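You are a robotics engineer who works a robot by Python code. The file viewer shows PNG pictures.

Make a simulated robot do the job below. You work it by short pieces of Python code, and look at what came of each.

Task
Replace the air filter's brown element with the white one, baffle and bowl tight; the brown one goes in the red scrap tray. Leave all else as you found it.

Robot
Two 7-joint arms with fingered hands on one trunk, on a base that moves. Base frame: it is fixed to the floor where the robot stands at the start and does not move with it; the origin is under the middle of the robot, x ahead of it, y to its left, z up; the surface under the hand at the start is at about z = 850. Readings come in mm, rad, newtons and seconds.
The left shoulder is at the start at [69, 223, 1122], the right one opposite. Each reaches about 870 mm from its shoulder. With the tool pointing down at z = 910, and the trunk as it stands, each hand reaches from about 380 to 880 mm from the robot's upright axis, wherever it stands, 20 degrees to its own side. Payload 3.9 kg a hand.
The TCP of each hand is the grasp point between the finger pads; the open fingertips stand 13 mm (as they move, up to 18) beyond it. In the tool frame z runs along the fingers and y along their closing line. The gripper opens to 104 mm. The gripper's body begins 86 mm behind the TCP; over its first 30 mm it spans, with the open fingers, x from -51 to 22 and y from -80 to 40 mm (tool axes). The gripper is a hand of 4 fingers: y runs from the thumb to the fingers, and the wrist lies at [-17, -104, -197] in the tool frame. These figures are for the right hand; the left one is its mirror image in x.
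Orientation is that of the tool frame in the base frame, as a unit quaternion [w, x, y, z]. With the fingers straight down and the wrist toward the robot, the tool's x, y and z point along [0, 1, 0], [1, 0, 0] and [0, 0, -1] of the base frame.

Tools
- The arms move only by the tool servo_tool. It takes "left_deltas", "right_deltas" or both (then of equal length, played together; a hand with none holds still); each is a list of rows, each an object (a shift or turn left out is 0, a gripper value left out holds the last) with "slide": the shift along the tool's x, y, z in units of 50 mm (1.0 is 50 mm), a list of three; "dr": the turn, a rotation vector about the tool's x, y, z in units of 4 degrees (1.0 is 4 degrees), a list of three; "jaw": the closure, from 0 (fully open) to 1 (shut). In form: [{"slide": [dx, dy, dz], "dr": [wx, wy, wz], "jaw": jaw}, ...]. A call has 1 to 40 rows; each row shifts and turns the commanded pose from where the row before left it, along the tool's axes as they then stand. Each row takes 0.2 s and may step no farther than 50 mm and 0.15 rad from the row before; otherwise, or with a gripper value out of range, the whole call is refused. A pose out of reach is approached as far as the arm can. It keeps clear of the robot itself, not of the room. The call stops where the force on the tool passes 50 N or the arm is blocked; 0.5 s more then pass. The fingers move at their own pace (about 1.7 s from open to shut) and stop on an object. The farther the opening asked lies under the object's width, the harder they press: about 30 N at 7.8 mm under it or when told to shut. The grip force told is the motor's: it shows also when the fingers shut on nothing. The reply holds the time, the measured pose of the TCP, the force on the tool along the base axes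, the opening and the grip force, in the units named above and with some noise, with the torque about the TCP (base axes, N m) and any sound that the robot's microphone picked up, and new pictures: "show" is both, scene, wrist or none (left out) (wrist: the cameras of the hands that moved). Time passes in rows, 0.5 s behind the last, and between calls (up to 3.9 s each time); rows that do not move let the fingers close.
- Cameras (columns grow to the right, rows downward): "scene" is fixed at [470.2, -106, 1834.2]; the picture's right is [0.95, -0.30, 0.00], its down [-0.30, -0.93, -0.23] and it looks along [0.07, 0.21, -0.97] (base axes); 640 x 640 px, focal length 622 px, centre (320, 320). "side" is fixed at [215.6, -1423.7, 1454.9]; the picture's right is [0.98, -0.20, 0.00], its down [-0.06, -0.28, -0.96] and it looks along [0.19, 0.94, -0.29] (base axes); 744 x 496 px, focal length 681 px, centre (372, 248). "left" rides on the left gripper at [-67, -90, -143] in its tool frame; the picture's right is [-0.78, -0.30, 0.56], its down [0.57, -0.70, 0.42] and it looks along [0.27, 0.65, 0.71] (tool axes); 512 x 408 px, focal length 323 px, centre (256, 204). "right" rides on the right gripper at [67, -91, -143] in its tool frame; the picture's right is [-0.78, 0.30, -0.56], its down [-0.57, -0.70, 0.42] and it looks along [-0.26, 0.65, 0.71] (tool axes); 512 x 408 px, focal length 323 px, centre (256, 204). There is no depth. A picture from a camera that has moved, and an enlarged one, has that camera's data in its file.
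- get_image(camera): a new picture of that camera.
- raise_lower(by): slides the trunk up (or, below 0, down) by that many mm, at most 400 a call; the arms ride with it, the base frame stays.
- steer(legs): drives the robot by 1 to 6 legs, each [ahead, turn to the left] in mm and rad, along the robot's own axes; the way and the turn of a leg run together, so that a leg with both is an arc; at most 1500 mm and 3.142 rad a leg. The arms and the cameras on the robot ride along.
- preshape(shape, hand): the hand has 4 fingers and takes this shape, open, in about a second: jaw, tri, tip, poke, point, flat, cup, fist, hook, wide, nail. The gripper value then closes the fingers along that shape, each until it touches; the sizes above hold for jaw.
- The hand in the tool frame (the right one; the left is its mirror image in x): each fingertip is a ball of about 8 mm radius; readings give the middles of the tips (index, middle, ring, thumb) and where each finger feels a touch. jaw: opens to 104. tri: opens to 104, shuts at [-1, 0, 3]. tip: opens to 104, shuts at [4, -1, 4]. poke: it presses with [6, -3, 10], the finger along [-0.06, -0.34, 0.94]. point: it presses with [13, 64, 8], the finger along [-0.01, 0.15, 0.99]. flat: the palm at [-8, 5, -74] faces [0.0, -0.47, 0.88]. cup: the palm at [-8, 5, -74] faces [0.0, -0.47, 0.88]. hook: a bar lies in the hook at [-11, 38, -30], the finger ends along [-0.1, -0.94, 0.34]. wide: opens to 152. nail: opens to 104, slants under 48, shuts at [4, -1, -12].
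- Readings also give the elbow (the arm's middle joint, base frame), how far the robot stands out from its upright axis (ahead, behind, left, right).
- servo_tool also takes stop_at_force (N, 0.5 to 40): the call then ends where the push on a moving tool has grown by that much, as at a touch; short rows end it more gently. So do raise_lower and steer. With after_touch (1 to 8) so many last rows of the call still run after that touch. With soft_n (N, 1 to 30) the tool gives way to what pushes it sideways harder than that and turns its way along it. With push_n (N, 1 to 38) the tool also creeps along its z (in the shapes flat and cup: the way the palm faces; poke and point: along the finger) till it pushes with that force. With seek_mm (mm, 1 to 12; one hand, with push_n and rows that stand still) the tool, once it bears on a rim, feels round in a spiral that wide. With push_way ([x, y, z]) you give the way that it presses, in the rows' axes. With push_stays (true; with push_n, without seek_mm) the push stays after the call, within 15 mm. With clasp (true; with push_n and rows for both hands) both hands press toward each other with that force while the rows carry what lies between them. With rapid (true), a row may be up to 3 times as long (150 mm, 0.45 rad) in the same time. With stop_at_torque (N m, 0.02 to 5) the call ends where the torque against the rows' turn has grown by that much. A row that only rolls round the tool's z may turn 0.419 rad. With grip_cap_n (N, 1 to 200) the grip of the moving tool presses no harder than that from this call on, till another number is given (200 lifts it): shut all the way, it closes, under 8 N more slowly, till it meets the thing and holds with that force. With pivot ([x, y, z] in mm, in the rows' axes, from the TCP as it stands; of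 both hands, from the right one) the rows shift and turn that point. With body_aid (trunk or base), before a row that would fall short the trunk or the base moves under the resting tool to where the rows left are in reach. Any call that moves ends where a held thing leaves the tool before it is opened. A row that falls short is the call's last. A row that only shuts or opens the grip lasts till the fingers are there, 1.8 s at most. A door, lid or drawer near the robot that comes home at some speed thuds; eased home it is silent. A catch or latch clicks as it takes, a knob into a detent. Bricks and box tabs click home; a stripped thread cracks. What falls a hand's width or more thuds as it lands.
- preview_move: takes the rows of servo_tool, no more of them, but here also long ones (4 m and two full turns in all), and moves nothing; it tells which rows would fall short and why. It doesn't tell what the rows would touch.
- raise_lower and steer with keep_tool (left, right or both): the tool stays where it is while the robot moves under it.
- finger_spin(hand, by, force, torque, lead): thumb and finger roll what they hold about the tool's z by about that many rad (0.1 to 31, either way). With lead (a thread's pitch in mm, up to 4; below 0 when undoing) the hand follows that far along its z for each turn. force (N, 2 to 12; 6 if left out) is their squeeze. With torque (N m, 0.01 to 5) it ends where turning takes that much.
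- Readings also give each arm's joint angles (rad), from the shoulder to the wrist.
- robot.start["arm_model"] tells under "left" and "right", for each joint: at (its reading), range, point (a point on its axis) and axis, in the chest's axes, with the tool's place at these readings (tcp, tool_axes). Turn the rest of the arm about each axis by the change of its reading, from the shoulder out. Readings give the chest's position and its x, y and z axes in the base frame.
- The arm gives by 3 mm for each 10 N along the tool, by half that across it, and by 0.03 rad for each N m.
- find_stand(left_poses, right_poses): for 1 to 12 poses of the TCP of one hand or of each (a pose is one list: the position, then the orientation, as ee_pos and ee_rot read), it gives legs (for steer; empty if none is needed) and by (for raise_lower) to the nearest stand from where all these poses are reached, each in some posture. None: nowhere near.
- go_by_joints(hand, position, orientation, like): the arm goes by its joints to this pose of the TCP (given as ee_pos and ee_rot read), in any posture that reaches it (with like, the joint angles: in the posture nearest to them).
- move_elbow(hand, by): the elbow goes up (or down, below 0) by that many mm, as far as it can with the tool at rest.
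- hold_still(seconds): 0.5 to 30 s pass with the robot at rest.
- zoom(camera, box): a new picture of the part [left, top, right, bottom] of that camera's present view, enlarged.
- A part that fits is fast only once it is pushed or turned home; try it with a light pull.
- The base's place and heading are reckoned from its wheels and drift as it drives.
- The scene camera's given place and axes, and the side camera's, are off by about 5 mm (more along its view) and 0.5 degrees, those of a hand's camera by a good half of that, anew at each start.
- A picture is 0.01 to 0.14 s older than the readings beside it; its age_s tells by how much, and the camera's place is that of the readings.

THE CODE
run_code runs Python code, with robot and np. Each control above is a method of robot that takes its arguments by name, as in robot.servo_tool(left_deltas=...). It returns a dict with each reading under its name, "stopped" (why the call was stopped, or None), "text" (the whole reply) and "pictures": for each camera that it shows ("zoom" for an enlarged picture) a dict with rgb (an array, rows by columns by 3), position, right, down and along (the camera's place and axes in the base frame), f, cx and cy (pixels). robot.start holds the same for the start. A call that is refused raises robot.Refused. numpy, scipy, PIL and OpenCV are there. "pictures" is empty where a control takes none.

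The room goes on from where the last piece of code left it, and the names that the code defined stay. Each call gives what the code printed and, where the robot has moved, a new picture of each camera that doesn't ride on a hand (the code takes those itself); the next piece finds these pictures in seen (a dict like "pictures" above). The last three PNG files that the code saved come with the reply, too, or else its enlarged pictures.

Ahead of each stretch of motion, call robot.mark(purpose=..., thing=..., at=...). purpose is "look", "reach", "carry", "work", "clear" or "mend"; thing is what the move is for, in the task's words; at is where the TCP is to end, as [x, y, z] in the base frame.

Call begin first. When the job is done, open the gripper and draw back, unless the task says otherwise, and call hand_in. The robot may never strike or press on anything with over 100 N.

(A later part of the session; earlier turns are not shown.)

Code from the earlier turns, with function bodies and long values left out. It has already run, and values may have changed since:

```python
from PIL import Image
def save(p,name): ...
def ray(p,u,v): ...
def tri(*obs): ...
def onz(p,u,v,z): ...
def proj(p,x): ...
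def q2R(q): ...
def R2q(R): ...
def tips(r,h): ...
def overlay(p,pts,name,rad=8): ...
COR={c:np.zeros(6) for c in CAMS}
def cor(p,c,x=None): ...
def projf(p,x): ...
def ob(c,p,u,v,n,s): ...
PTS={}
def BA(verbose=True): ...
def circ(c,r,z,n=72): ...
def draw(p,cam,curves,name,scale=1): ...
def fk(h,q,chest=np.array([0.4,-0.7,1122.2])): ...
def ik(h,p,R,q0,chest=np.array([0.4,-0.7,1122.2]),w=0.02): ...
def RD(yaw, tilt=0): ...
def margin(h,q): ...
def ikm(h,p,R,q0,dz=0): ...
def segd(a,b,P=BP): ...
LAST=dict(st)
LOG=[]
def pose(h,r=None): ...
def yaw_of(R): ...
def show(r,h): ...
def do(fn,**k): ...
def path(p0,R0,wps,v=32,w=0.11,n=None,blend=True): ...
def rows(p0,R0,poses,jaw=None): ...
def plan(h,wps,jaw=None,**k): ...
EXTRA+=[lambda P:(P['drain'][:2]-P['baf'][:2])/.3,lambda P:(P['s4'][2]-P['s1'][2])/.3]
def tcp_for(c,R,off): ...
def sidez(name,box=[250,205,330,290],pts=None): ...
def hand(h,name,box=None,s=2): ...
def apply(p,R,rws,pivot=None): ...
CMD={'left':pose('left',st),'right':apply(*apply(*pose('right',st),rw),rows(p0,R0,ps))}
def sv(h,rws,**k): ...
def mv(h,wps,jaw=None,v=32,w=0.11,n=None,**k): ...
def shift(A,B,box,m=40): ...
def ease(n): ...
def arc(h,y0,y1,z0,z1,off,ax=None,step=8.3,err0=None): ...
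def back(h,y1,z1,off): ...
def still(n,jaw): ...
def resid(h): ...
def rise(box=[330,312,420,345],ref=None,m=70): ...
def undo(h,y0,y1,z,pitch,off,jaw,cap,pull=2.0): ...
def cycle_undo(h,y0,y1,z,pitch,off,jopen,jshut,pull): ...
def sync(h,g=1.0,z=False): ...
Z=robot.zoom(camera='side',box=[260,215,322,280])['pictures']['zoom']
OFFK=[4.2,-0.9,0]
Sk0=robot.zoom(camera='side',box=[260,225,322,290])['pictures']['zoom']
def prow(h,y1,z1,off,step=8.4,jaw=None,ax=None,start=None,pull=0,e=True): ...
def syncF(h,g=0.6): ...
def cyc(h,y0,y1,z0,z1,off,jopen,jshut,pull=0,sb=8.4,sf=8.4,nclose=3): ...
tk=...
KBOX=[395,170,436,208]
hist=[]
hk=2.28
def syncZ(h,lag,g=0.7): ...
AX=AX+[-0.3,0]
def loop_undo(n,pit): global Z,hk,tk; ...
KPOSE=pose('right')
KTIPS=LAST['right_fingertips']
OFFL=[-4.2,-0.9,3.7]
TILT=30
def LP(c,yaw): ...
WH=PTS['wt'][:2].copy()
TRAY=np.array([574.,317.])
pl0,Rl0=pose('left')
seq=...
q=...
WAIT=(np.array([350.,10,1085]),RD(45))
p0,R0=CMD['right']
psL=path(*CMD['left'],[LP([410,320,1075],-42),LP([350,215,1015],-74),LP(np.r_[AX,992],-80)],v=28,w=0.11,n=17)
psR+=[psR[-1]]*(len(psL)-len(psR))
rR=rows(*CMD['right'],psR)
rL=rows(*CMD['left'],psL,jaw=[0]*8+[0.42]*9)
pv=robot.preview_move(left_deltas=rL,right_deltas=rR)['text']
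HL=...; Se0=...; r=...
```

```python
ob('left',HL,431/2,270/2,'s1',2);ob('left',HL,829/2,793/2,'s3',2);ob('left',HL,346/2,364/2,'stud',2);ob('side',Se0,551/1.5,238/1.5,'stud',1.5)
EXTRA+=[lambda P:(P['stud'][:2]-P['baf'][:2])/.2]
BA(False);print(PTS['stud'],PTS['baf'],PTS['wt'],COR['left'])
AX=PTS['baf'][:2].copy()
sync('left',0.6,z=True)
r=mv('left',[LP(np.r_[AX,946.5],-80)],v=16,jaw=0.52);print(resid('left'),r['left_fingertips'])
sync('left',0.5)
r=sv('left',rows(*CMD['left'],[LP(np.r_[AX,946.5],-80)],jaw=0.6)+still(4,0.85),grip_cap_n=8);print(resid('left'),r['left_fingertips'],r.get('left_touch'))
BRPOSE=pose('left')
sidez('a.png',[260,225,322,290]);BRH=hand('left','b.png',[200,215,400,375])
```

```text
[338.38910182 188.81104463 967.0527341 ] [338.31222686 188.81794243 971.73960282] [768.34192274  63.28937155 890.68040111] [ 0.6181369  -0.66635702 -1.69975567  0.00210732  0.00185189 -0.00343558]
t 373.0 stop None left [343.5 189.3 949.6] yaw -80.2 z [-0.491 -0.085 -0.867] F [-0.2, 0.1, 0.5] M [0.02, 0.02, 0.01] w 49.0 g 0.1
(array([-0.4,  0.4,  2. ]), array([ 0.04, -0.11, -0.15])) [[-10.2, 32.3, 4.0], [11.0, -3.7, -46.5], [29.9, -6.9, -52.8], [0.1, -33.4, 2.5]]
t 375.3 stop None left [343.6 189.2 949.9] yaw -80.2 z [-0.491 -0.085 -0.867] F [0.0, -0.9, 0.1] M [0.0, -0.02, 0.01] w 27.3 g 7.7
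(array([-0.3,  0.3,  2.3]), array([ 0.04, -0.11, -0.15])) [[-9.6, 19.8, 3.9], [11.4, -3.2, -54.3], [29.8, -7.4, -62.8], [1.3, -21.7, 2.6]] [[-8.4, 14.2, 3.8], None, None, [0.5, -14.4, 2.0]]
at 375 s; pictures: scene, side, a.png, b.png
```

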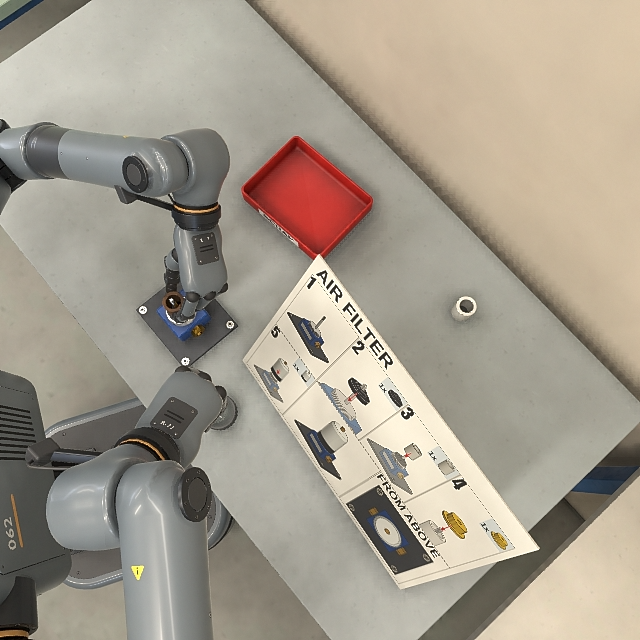

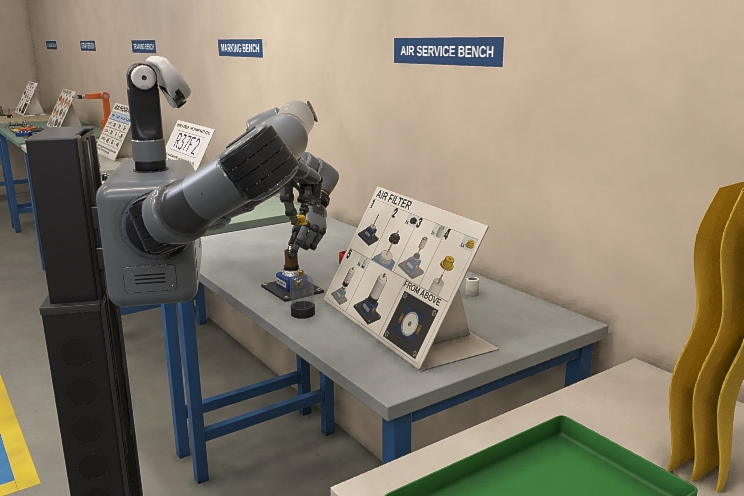

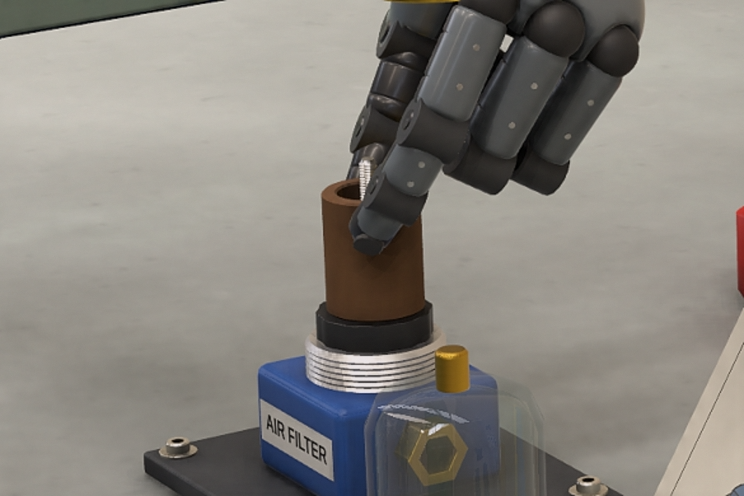

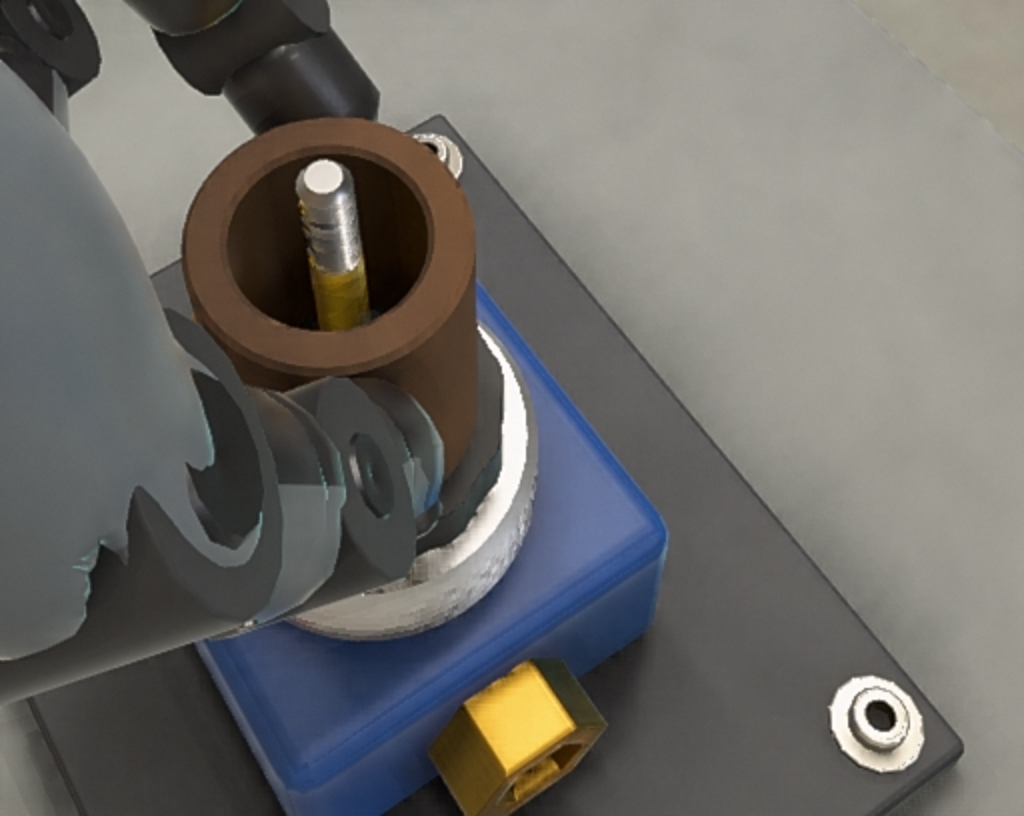

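```python
robot.mark(purpose='carry',thing='brown element',at=LP(np.r_[TRAY,886],-50)[0].tolist())
CMD['left']=(CMD['left'][0]+[0,0,1.2],CMD['left'][1])
p0,R0=CMD['left']
r=mv('left',[(p0+[0,0,66],R0)],v=14);print(resid('left'))
Se1=sidez('a.png',[260,225,322,290]);HL2=hand('left','b.png',[200,215,400,375])
```

```text
t 377.0 stop None left [ 343.9  188.9 1014.4] yaw -80.0 z [-0.491 -0.085 -0.867] F [-0.7, 0.7, -0.4] M [0.05, -0.02, -0.01] w 27.1 g 7.6
(array([ 0. ,  0. , -0.4]), array([ 0.07, -0.11, -0.04]))
at 377 s; pictures: scene, side, a.png, b.png
```

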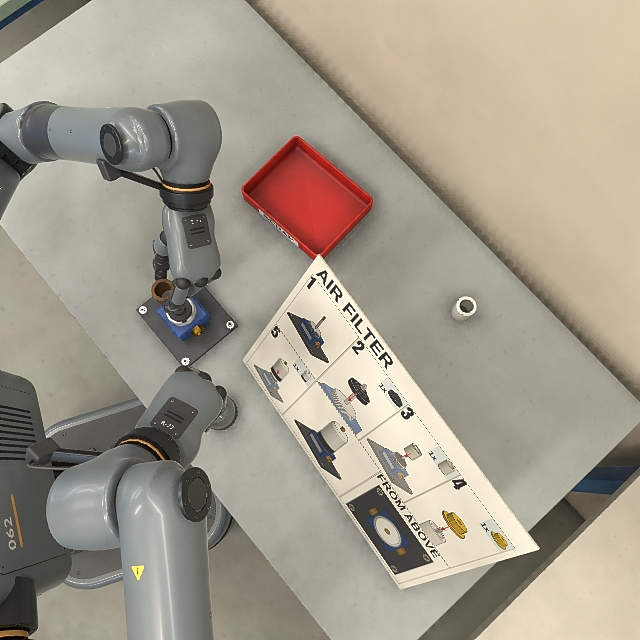

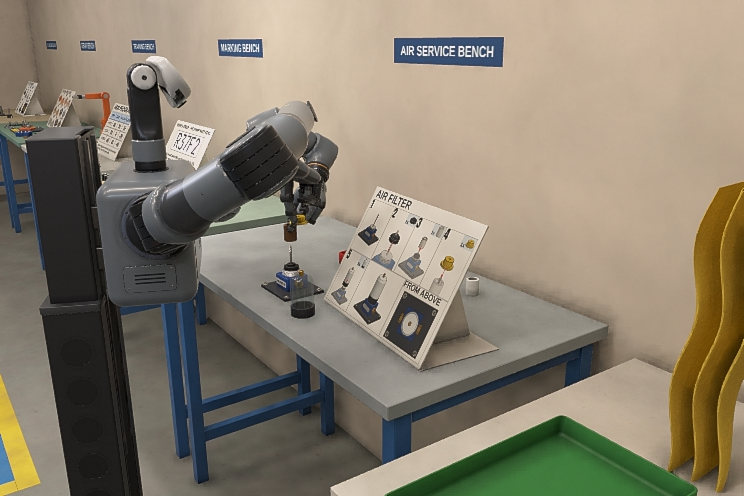

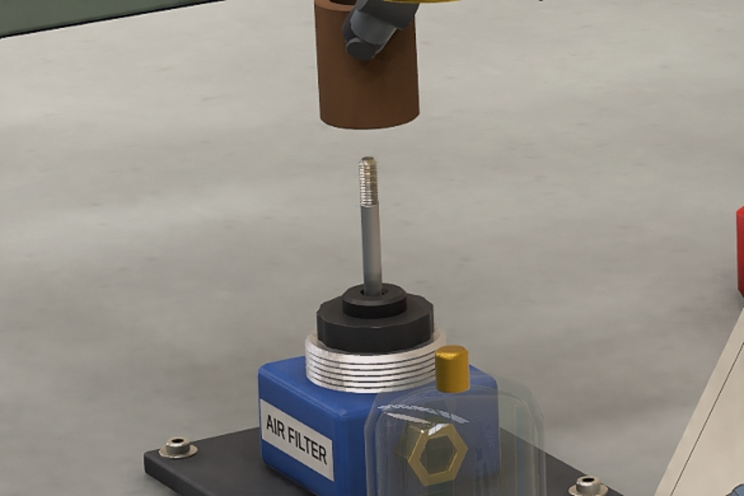

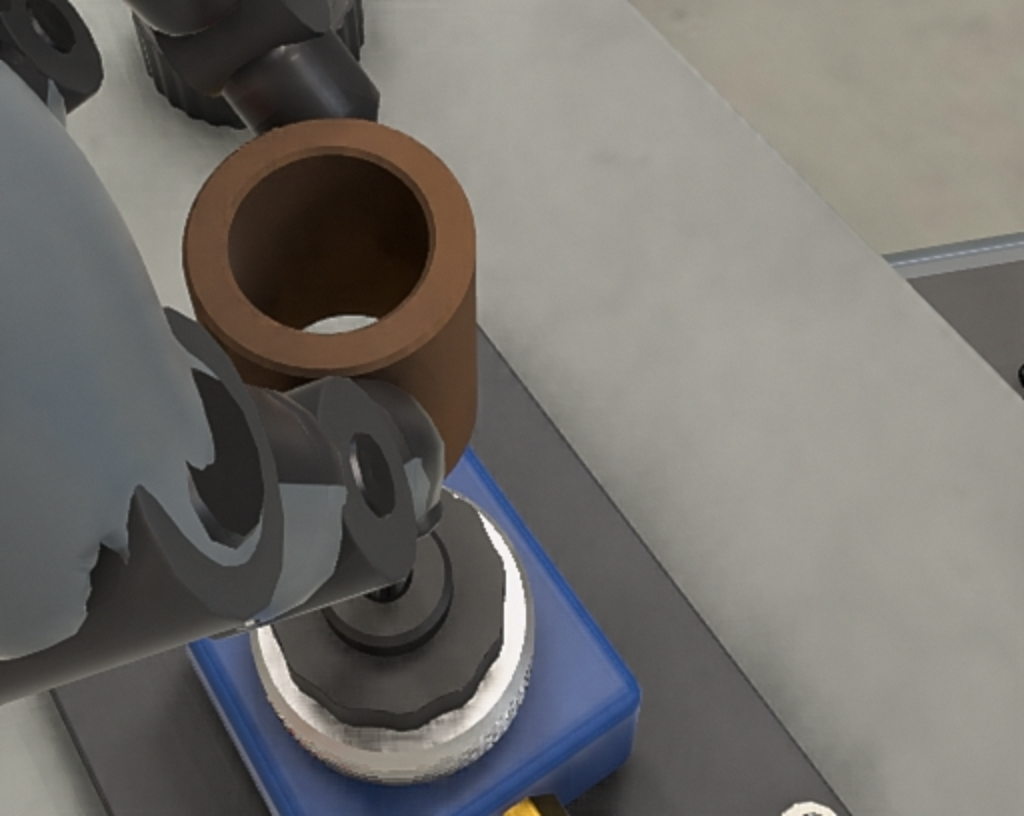

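```python
r=mv('left',[LP([420,240,1012],-70),LP([540,300,965],-54),LP(np.r_[TRAY,920],-50),LP(np.r_[TRAY,894],-50)],v=30);print(resid('left'),r['left_elbow'],r['left_joint angles'])
def down(h,d,step,n,**k):
    R=CMD[h][1];return sv(h,[{'slide':(R.T@np.array([0,0,-s])/50).tolist()} for s in ([d] if d else [])+[step]*n],**k)
hand('left','b.png');save(robot.zoom(camera='scene',box=[235,128,385,278])['pictures']['zoom'],'a.png')
```

```text
t 380.1 stop None left [579.4 320.8 896. ] yaw -50.3 z [-0.387 -0.321 -0.864] F [0.4, -0.4, -0.4] M [0.0, 0.0, -0.04] w 26.5 g 7.8
(array([0.6, 1. , 0.9]), array([-0.08,  0.17, -0.29])) [251.2, 431.6, 1023.4] [0.672, 0.955, -0.236, 1.269, 1.792, -1.632, -0.473]
at 380 s; pictures: scene, side, b.png, a.png
```

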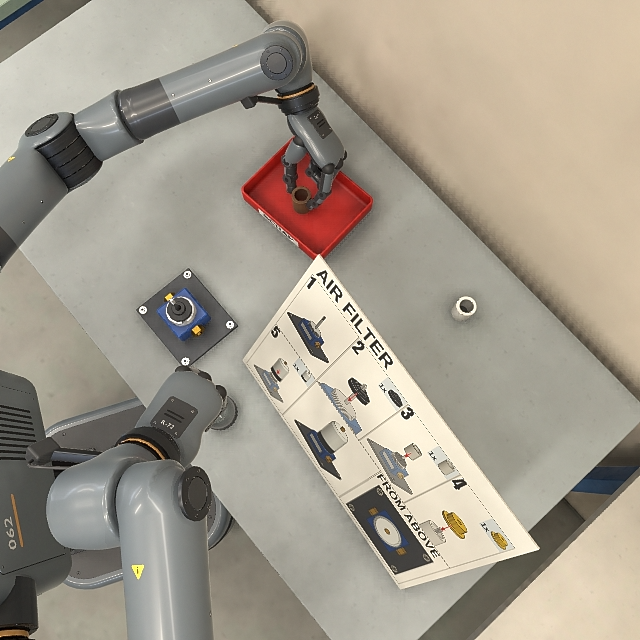

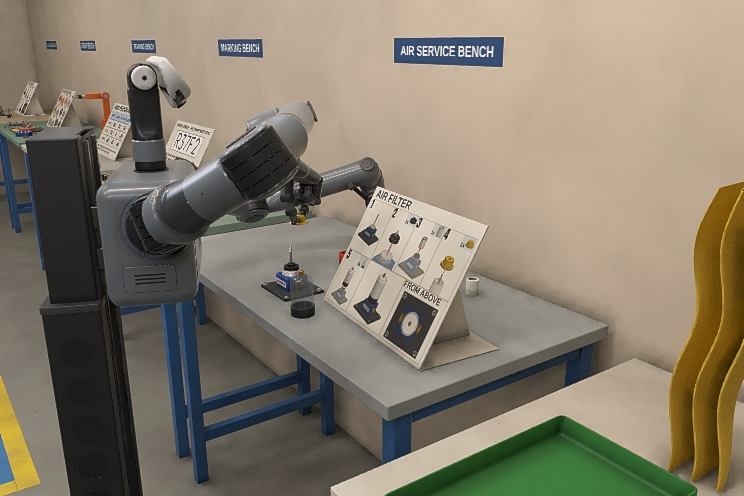

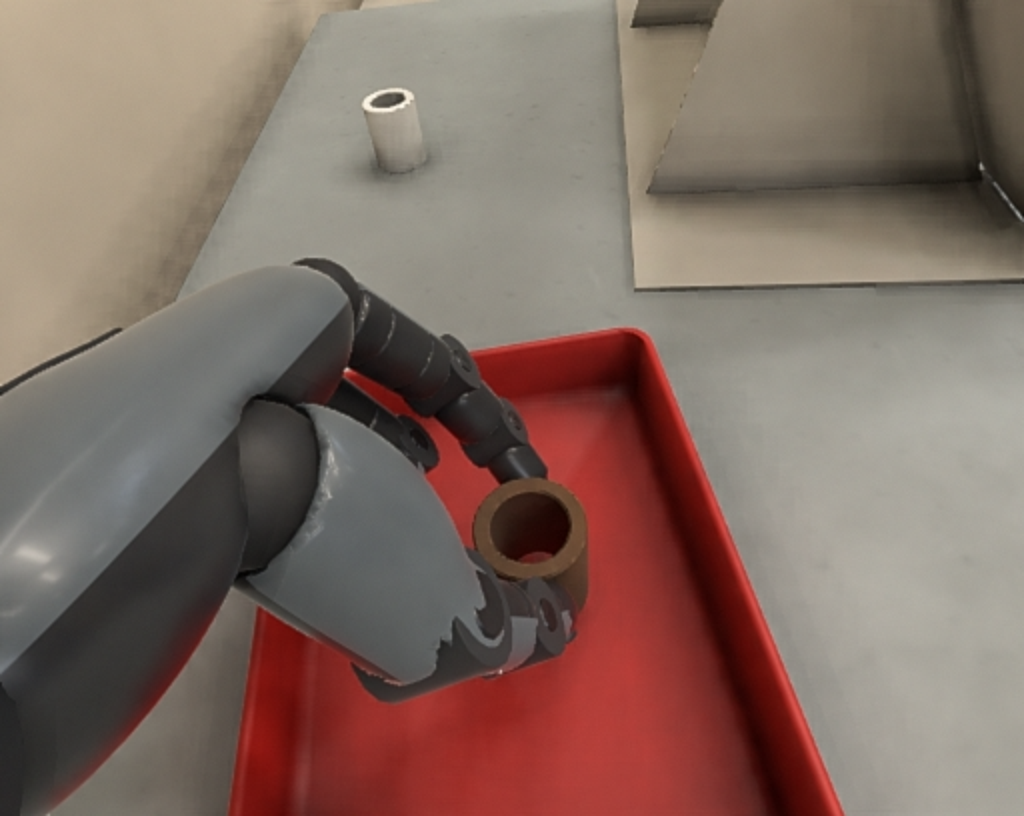

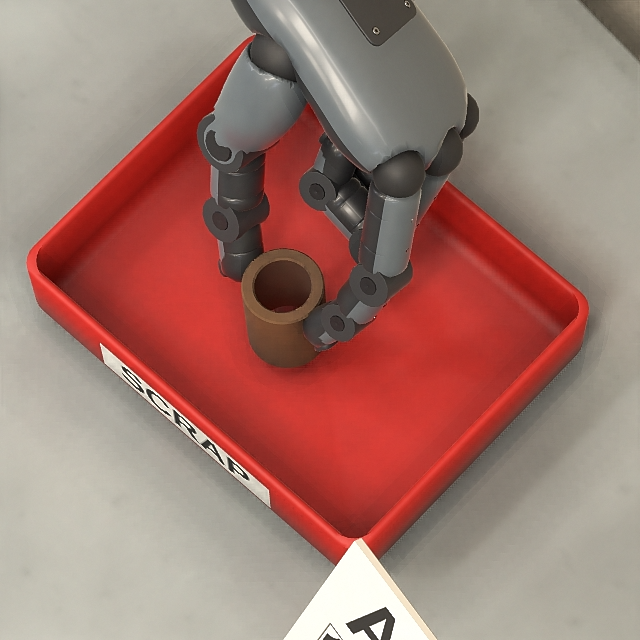

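```python
Hw=robot.zoom(camera='left',box=[140,20,260,116])['pictures']['zoom']
r=down('left',4,1.5,7,stop_at_force=2.0)
p0,R0=CMD['left']
if r['stopped']:
    robot.mark(purpose='clear',thing='brown element',at=(p0+[0,0,45]).tolist())
    r=sv('left',still(3,0.5)+rows(p0,R0,path(p0,R0,[(p0+[0,0,42],R0)],v=20,n=3)))
    robot.mark(purpose='reach',thing='white element',at=LP(np.r_[WH,883],-12)[0].tolist())
    r=mv('left',[LP([640,265,950],-38),LP([730,135,942],-20)],v=30,jaw=0.45);print(resid('left'),r['left_elbow'],r['left_joint angles'])
    Hw2=hand('left','b.png');Image.fromarray(Hw['rgb'].astype(np.uint8)).save('a.png')
```

```text
t 381.8 stop stopped in row 6 (left hand): the force on the tool changed by as much as was asked; the commanded pose now lies on the row's line, as far along as the tool got left [580.2 320.5 886.8] yaw -50.3 z [-0.386 -0.318 -0.866] F [0.4, -0.1, 1.5] M [0.03, 0.02, 0.02] w 26.6 g 7.6
t 384.5 stop None left [579.1 322.8 931.1] yaw -50.3 z [-0.384 -0.319 -0.867] F [0.0, 0.3, -0.6] M [0.01, -0.03, 0.01] w 52.1 g 0.0
t 387.0 stop None left [732.5 141.2 946.2] yaw -19.9 z [-0.168 -0.47  -0.867] F [-0.3, 0.4, 0.0] M [0.03, 0.0, -0.01] w 57.0 g 0.0
(array([-0.2,  1.4,  3.1]), array([ 0.03, -0.1 ,  0.13])) [329.4, 344.2, 1034.9] [0.998, 0.67, -0.49, 1.196, 1.367, -1.185, 0.241]
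at 387 s; pictures: scene, side, b.png, a.png
```

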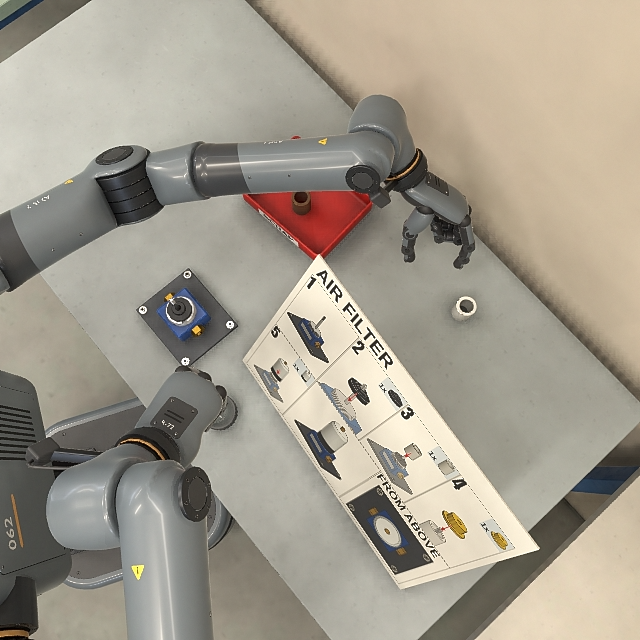

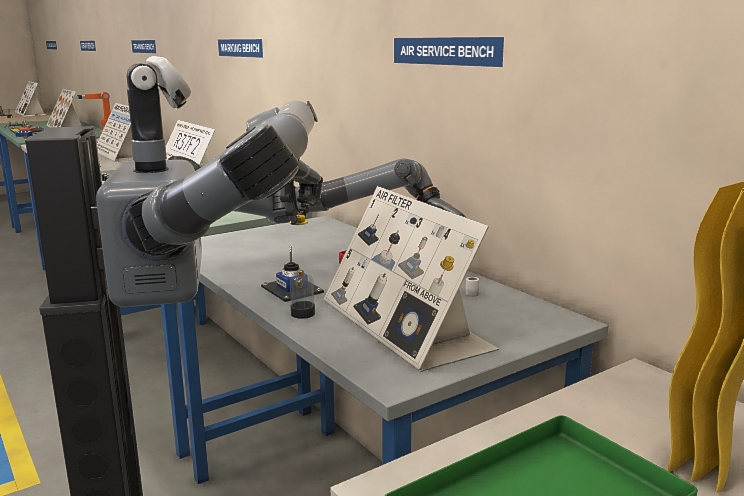

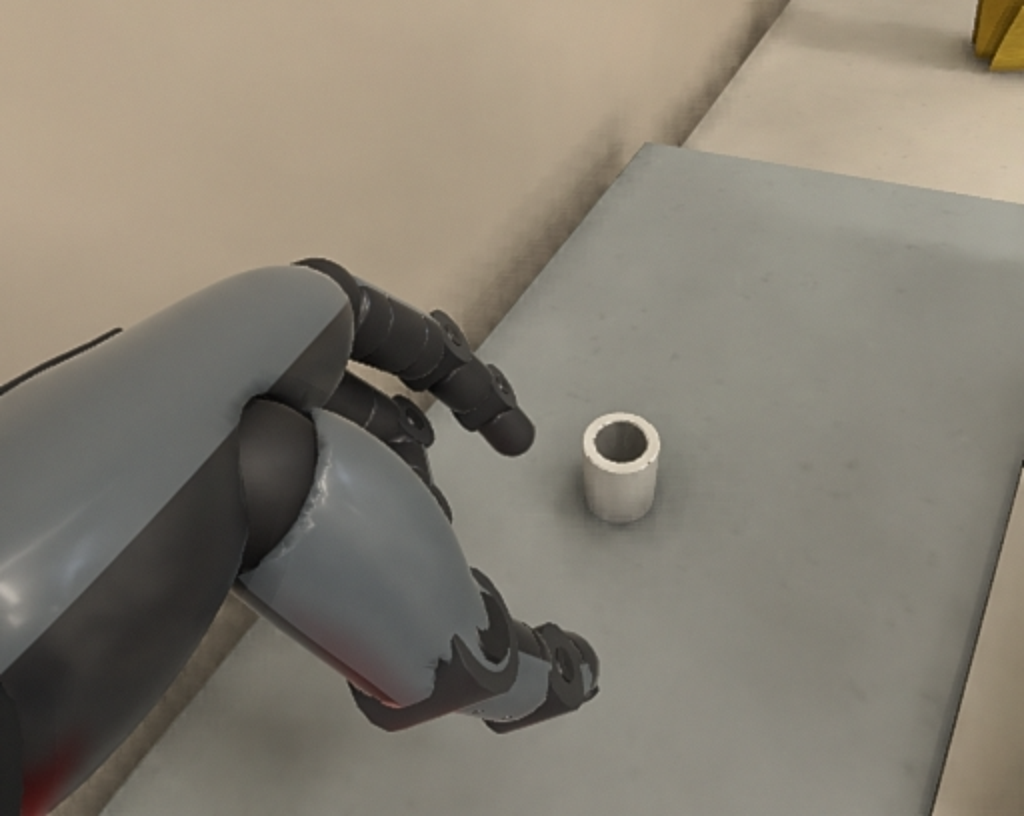

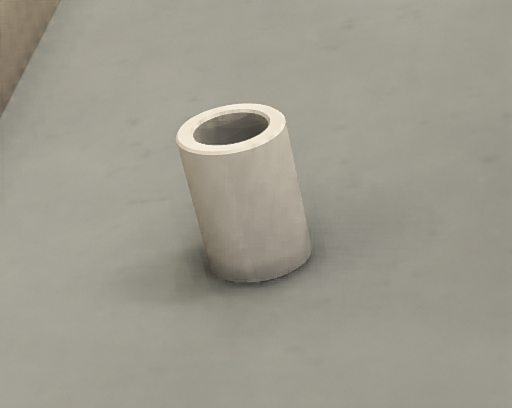

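```python
ob('left',Hw,231,128,'wt',2);ob('left',Hw2,621.5/2,442/2,'wt',0.7)
BA(False);print(PTS['wt'],PTS['wb'],PTS['baf']);WH=PTS['wt'][:2].copy()
sync('left',0.7,z=True)
r=mv('left',[LP([762,78,922],-14),LP(np.r_[WH,903],-13),LP(np.r_[WH,882],-13)],v=22,jaw=0.48);print(resid('left'),r['left_elbow'],r['left_fingertips'])
Hq=robot.zoom(camera='left',box=[200,215,400,375])['pictures']['zoom']
draw(Hq,'left',[circ(WH,16,890.6),circ(WH,10.5,890.6)],'b.png',2)
Zq=robot.zoom(camera='scene',box=[425,270,505,350])['pictures']['zoom'];overlay(cor(Zq,'scene'),tips(LAST,'left')[[0,3]],'a.png')
```

```text
[768.30702059  63.19811407 890.30461799] [768.35740348  63.25974384 850.93213156] [338.29524329 188.76567903 971.76266699]
t 389.0 stop None left [771.4  66.3 883.1] yaw -12.9 z [-0.111 -0.489 -0.865] F [0.6, -0.1, 0.4] M [0.01, -0.01, -0.03] w 54.1 g 0.0
(array([ 1., -2., -0.]), array([-0.11,  0.01,  0.14])) [349.5, 280.7, 1027.0] [[-10.4, 35.1, 4.0], [11.2, -3.2, -46.7], [29.9, -6.4, -54.0], [0.4, -36.4, 3.7]]
at 389 s; pictures: scene, side, b.png, a.png
```

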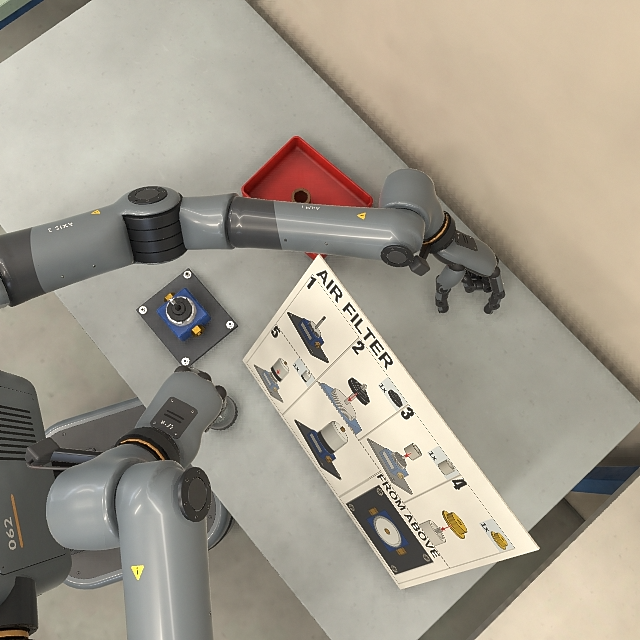

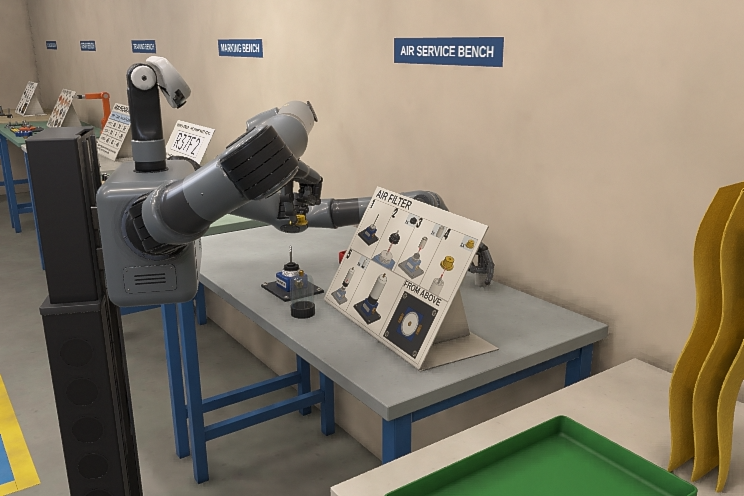

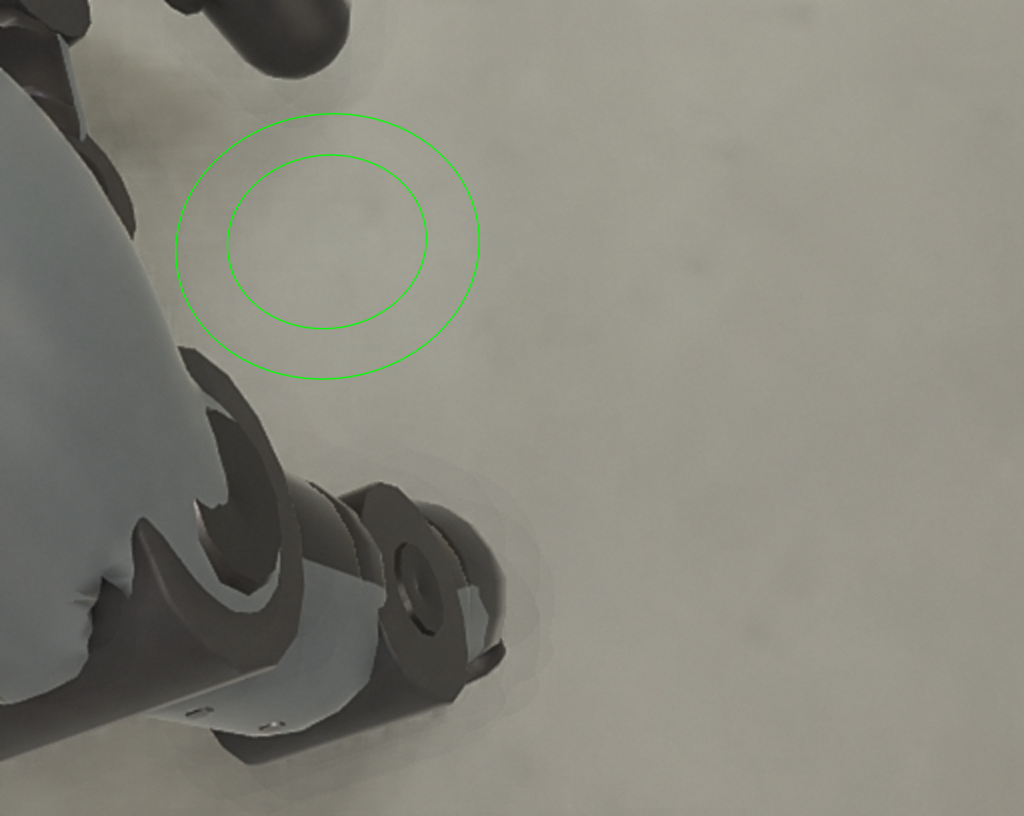

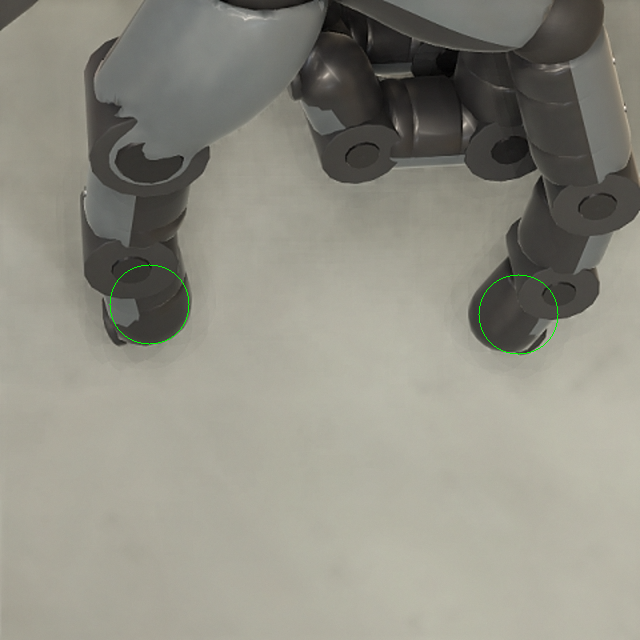

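```python
print(LOG[-1][1])
hand('left','a.png');hand('right','b.png')
save(robot.zoom(camera='side',box=[430,220,620,360])['pictures']['zoom'],'c.png')
```

```text
time: 389.0
left_ee_pos: [771.4, 66.3, 883.1]
left_ee_rot: [0.162, 0.755, 0.602, -0.203]
left_wrist_force: [0.6, -0.1, 0.4]
left_moment: [0.01, -0.01, -0.03]
left_gripper_width: 54.1
left_grasp_force: 0.0
left_shape: tip
left_fingertips: [[-10.4, 35.1, 4.0], [11.2, -3.2, -46.7], [29.9, -6.4, -54.0], [0.4, -36.4, 3.7]]
left_touch: [-, -, [40.1, 26.2, -32.7], -]
left_joint angles: [1.059, 0.452, -0.604, 0.97, 1.197, -0.974, 0.351]
left_elbow: [349.5, 280.7, 1027.0]
right_ee_pos: [347.3, 8.7, 1083.7]
right_ee_rot: [0.004, 0.386, 0.923, 0.0]
right_wrist_force: [0.4, -0.3, 0.3]
right_moment: [0.03, -0.01, 0.02]
right_gripper_width: 23.5
right_grasp_force: 10.0
right_shape: tip
right_fingertips: [[7.8, 18.5, 4.6], [-11.1, -2.1, -57.2], [-29.6, -5.4, -63.0], [-0.4, -20.0, 3.2]]
right_touch: [[8.1, 12.7, 4.9], -, -, [-0.6, -14.0, 3.2]]
right_joint angles: [1.892, 1.318, -1.244, 2.276, -1.379, 1.084, -2.438]
right_elbow: [250.9, -417.2, 1279.7]
left joints allow a turn about the tool's z of: [0.349, -1.047]
trunk travel left (down, up): [-575.0, 365.0]
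robot x, y, heading: [0.6, 0.0, -0.003]
stands out: [828.0, 235.0, 361.0, 483.0]
chest position: [-1.3, -0.5, 1121.3]
chest axes: [[1.0, 0.0, 0.0001], [0.0, 1.0, 0.0002], [-0.0001, -0.0002, 1.0]]
at 389 s; pictures: a.png, b.png, c.png
```

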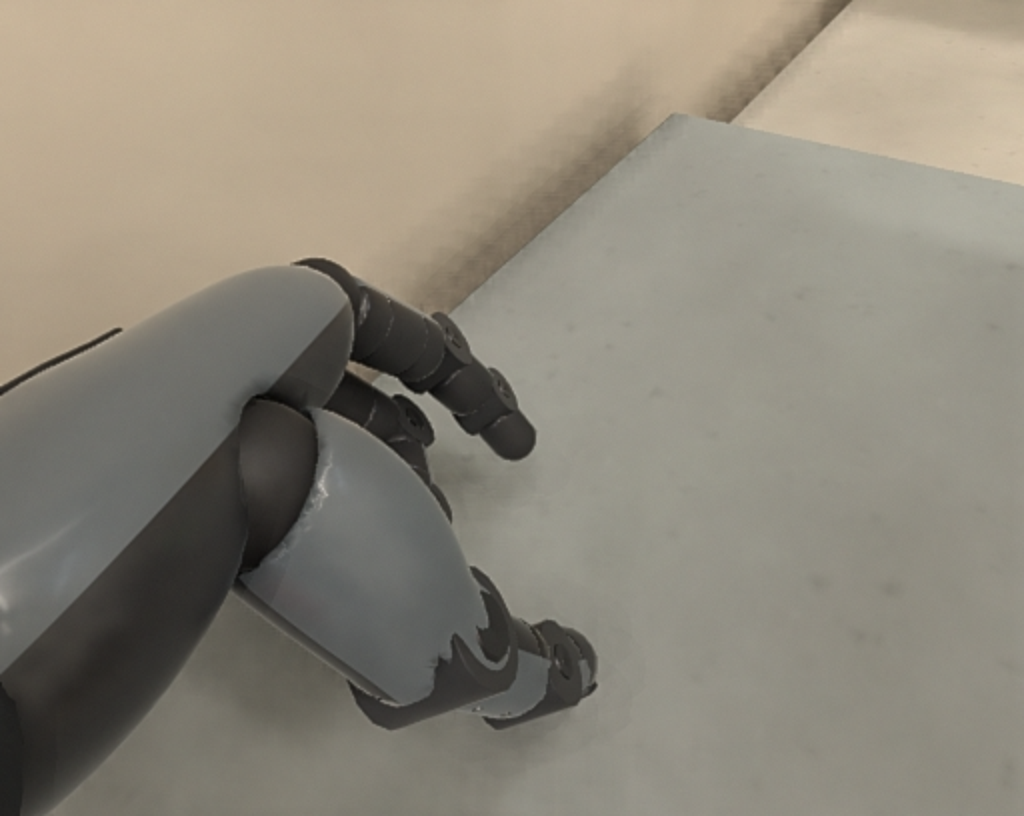

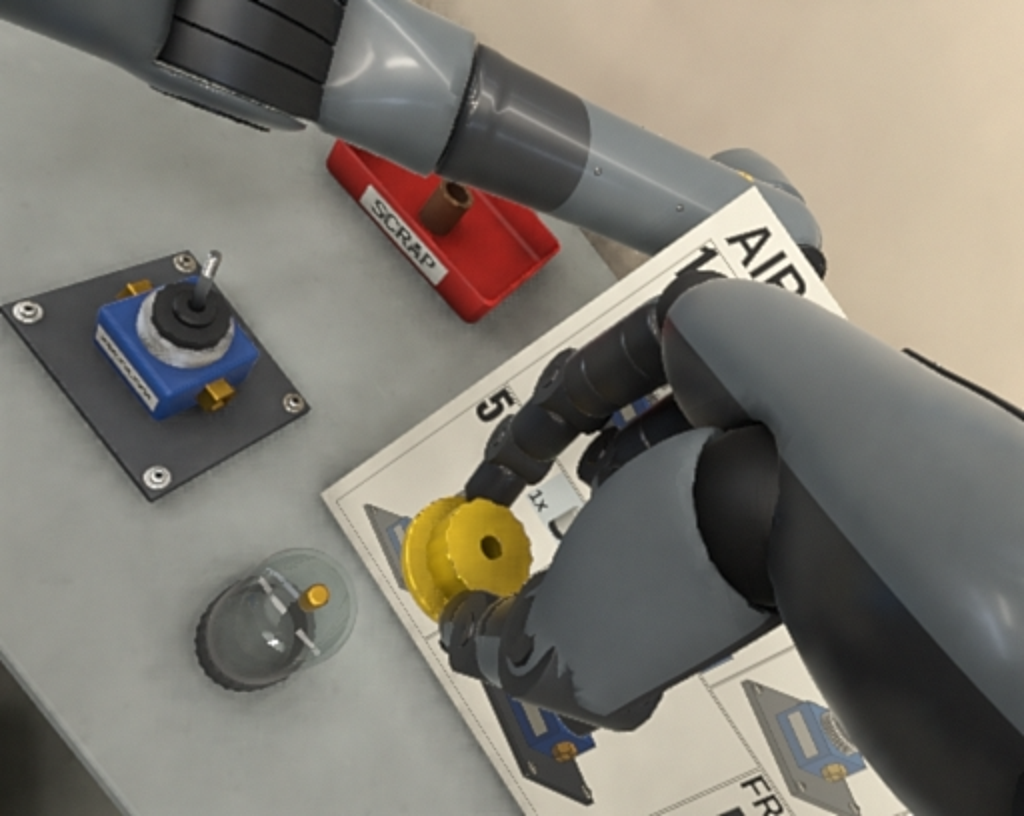

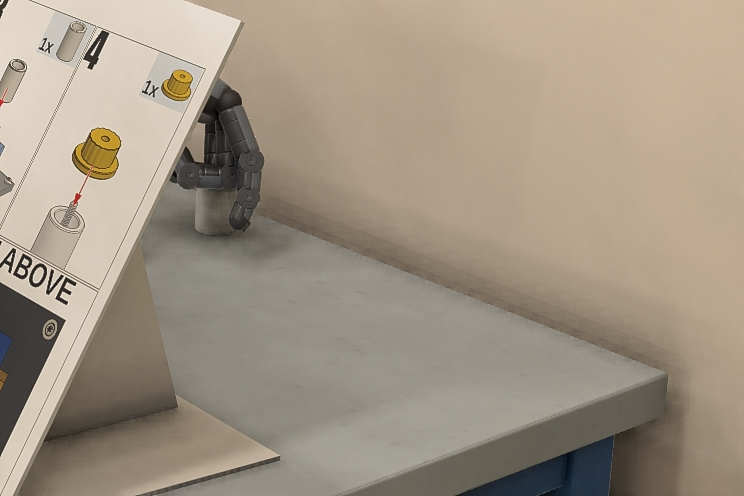

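```python
Zs=robot.zoom(camera='side',box=[462,240,512,295])['pictures']['zoom'];save(Zs,'a.png')
p,R=pose('left');print(p+R@np.array([40.1,26.2,-32.7]))
draw(Zs,'side',[circ(WH,16,850.8),circ(WH,16,890.6)],'b.png')
save(robot.zoom(camera='scene',box=[420,220,520,320])['pictures']['zoom'],'c.png')
```

```text
[808.31487336 110.27902753 891.27785199]
at 389 s; pictures: a.png, b.png, c.png
```

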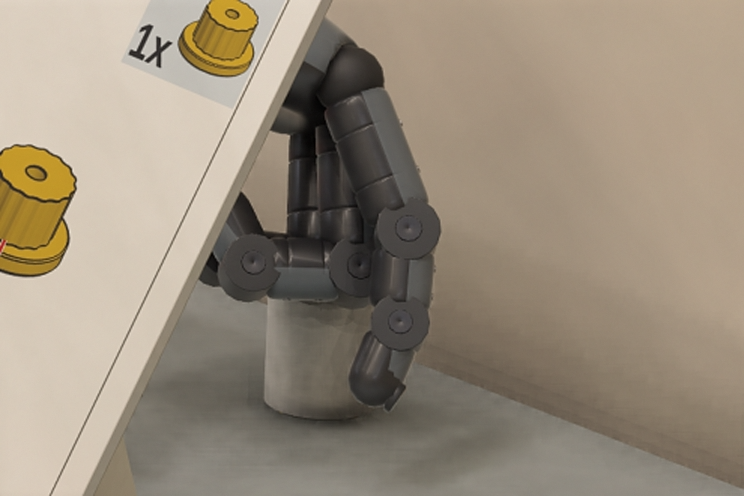

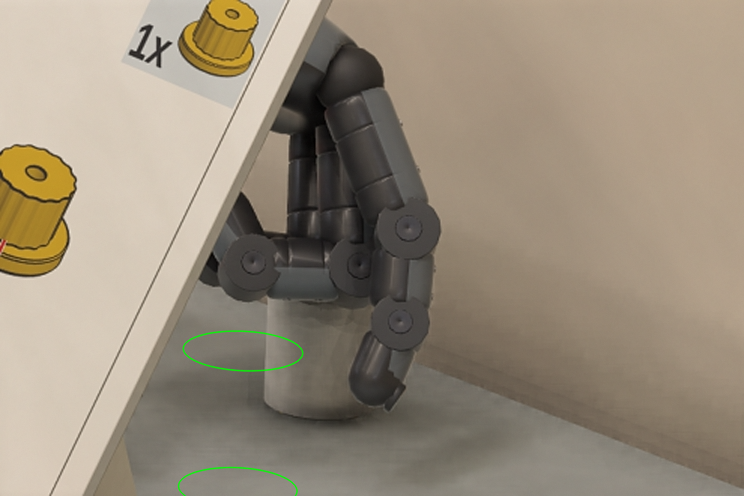

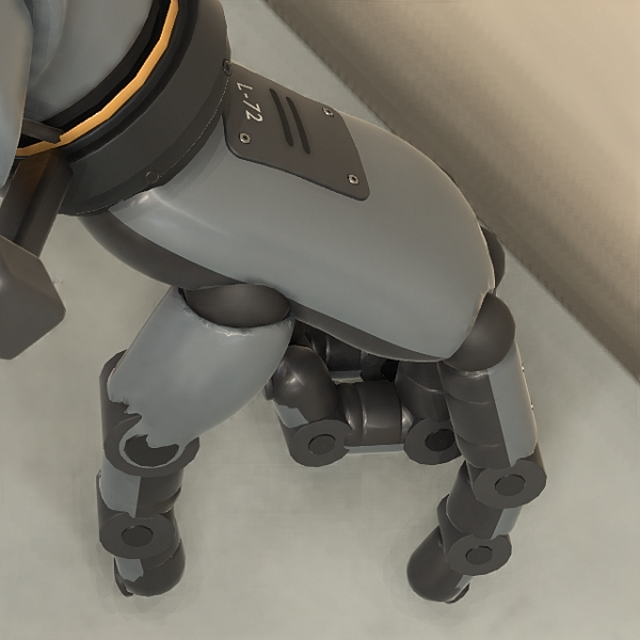

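```python
W2=onz(cor(Zs,'side'),323,399,850.8);print(W2)
q=np.array(LAST['left_joint angles'])
for yaw in [-13,-5,5]:
    p,R=LP(np.r_[W2[:2],882],yaw);q2,e,el,wr=ikm('left',p,R,q);print(yaw,round(e,2),q2.round(2),el.round(),wr.round(),round(segd(el,wr)))
for (u,v) in [(262,0),(450,200),(640,388)]: print('back edge',onz(cor(robot.zoom(camera='scene',box=[420,220,520,320])['pictures']['zoom'],'scene'),u,v,850.8))
p0,R0=CMD['left']
seq=[(p0+[0,0,45],R0),LP(np.r_[W2[:2],925],-8),LP(np.r_[W2[:2],882],-8)]
print(robot.preview_move(left_deltas=rows(p0,R0,seq))['text'])
```

```text
[815.6 124.7 850.8]
-13 5.53 [ 1.34  0.39 -0.74  0.36  1.59 -0.91 -0.07] [ 377.  236. 1096.] [ 726.  260. 1045.] 112
-5 0.0 [ 1.29  0.48 -0.9   0.57  1.58 -0.83  0.21] [ 372.  263. 1084.] [ 723.  252. 1045.] 124
5 0.0 [ 1.08  0.47 -0.62  0.87  1.02 -0.88  0.62] [ 354.  283. 1033.] [ 702.  234. 1045.] 129
back edge [825.3 214.3 850.8]
back edge [852.4 146.8 850.8]
back edge [880.6  83.7 850.8]
left hand would fall short: row 3 (row 3: the arm is stretched; short by 10.0 mm and 0.0 rad; the last pose is in reach with the trunk moved by -50.0 mm; with body_aid the robot looks for a place from which the rows are in reach)
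left fingertips at the last pose, as now bent (base frame): [[849.0, 115.0, 885.0], [818.0, 163.0, 917.0], [817.0, 183.0, 915.0], [781.0, 133.0, 880.0]]
at 389 s; pictures: scene, side, 187_zoom.png, 188_zoom.png, 189_zoom.png
```

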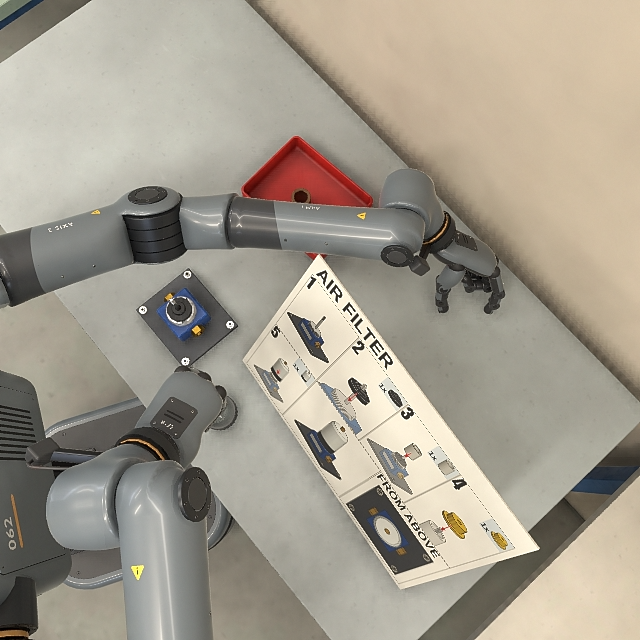

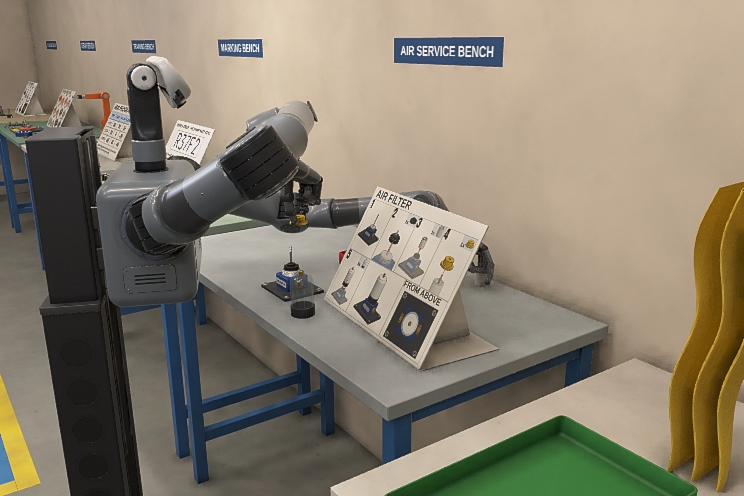

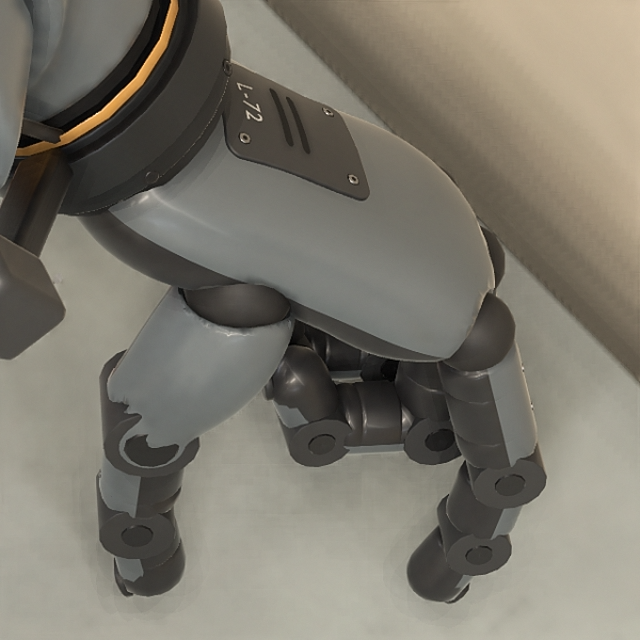

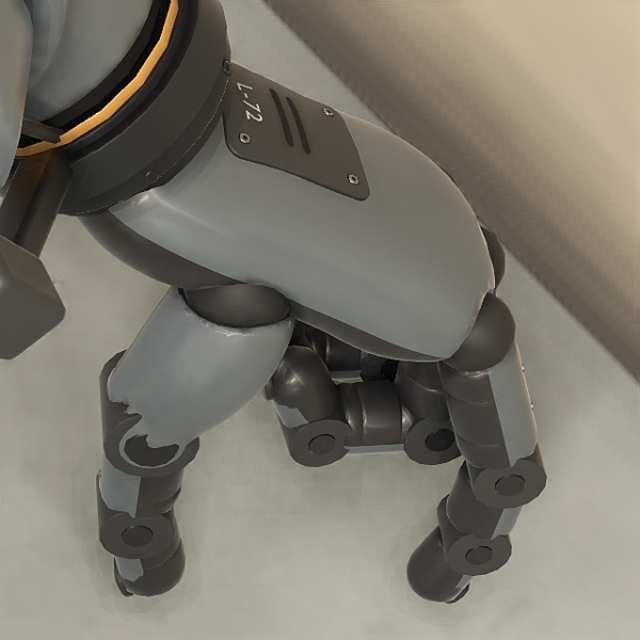

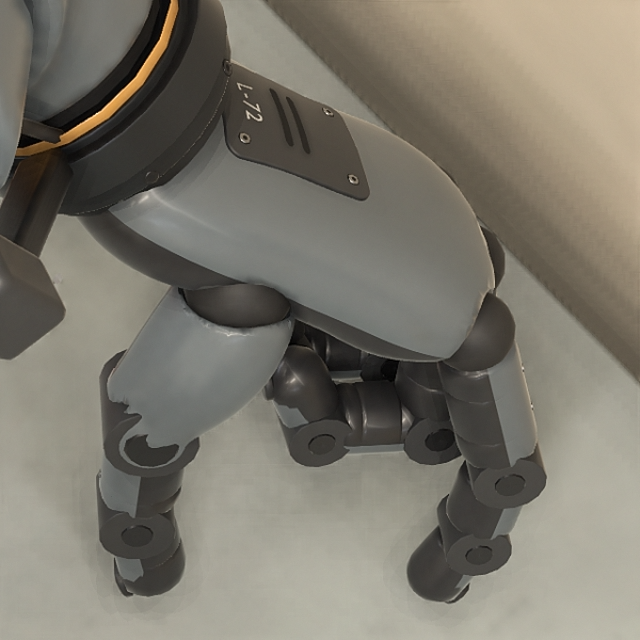

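```python
Zf=robot.zoom(camera='side',box=[200,330,420,480])['pictures']['zoom'];save(Zf,'a.png')
Zg=robot.zoom(camera='scene',box=[490,400,640,640])['pictures']['zoom'];save(Zg,'b.png')
Zh=robot.zoom(camera='side',box=[560,300,680,400])['pictures']['zoom'];save(Zh,'c.png')
```

```text
at 389 s; pictures: a.png, b.png, c.png
```

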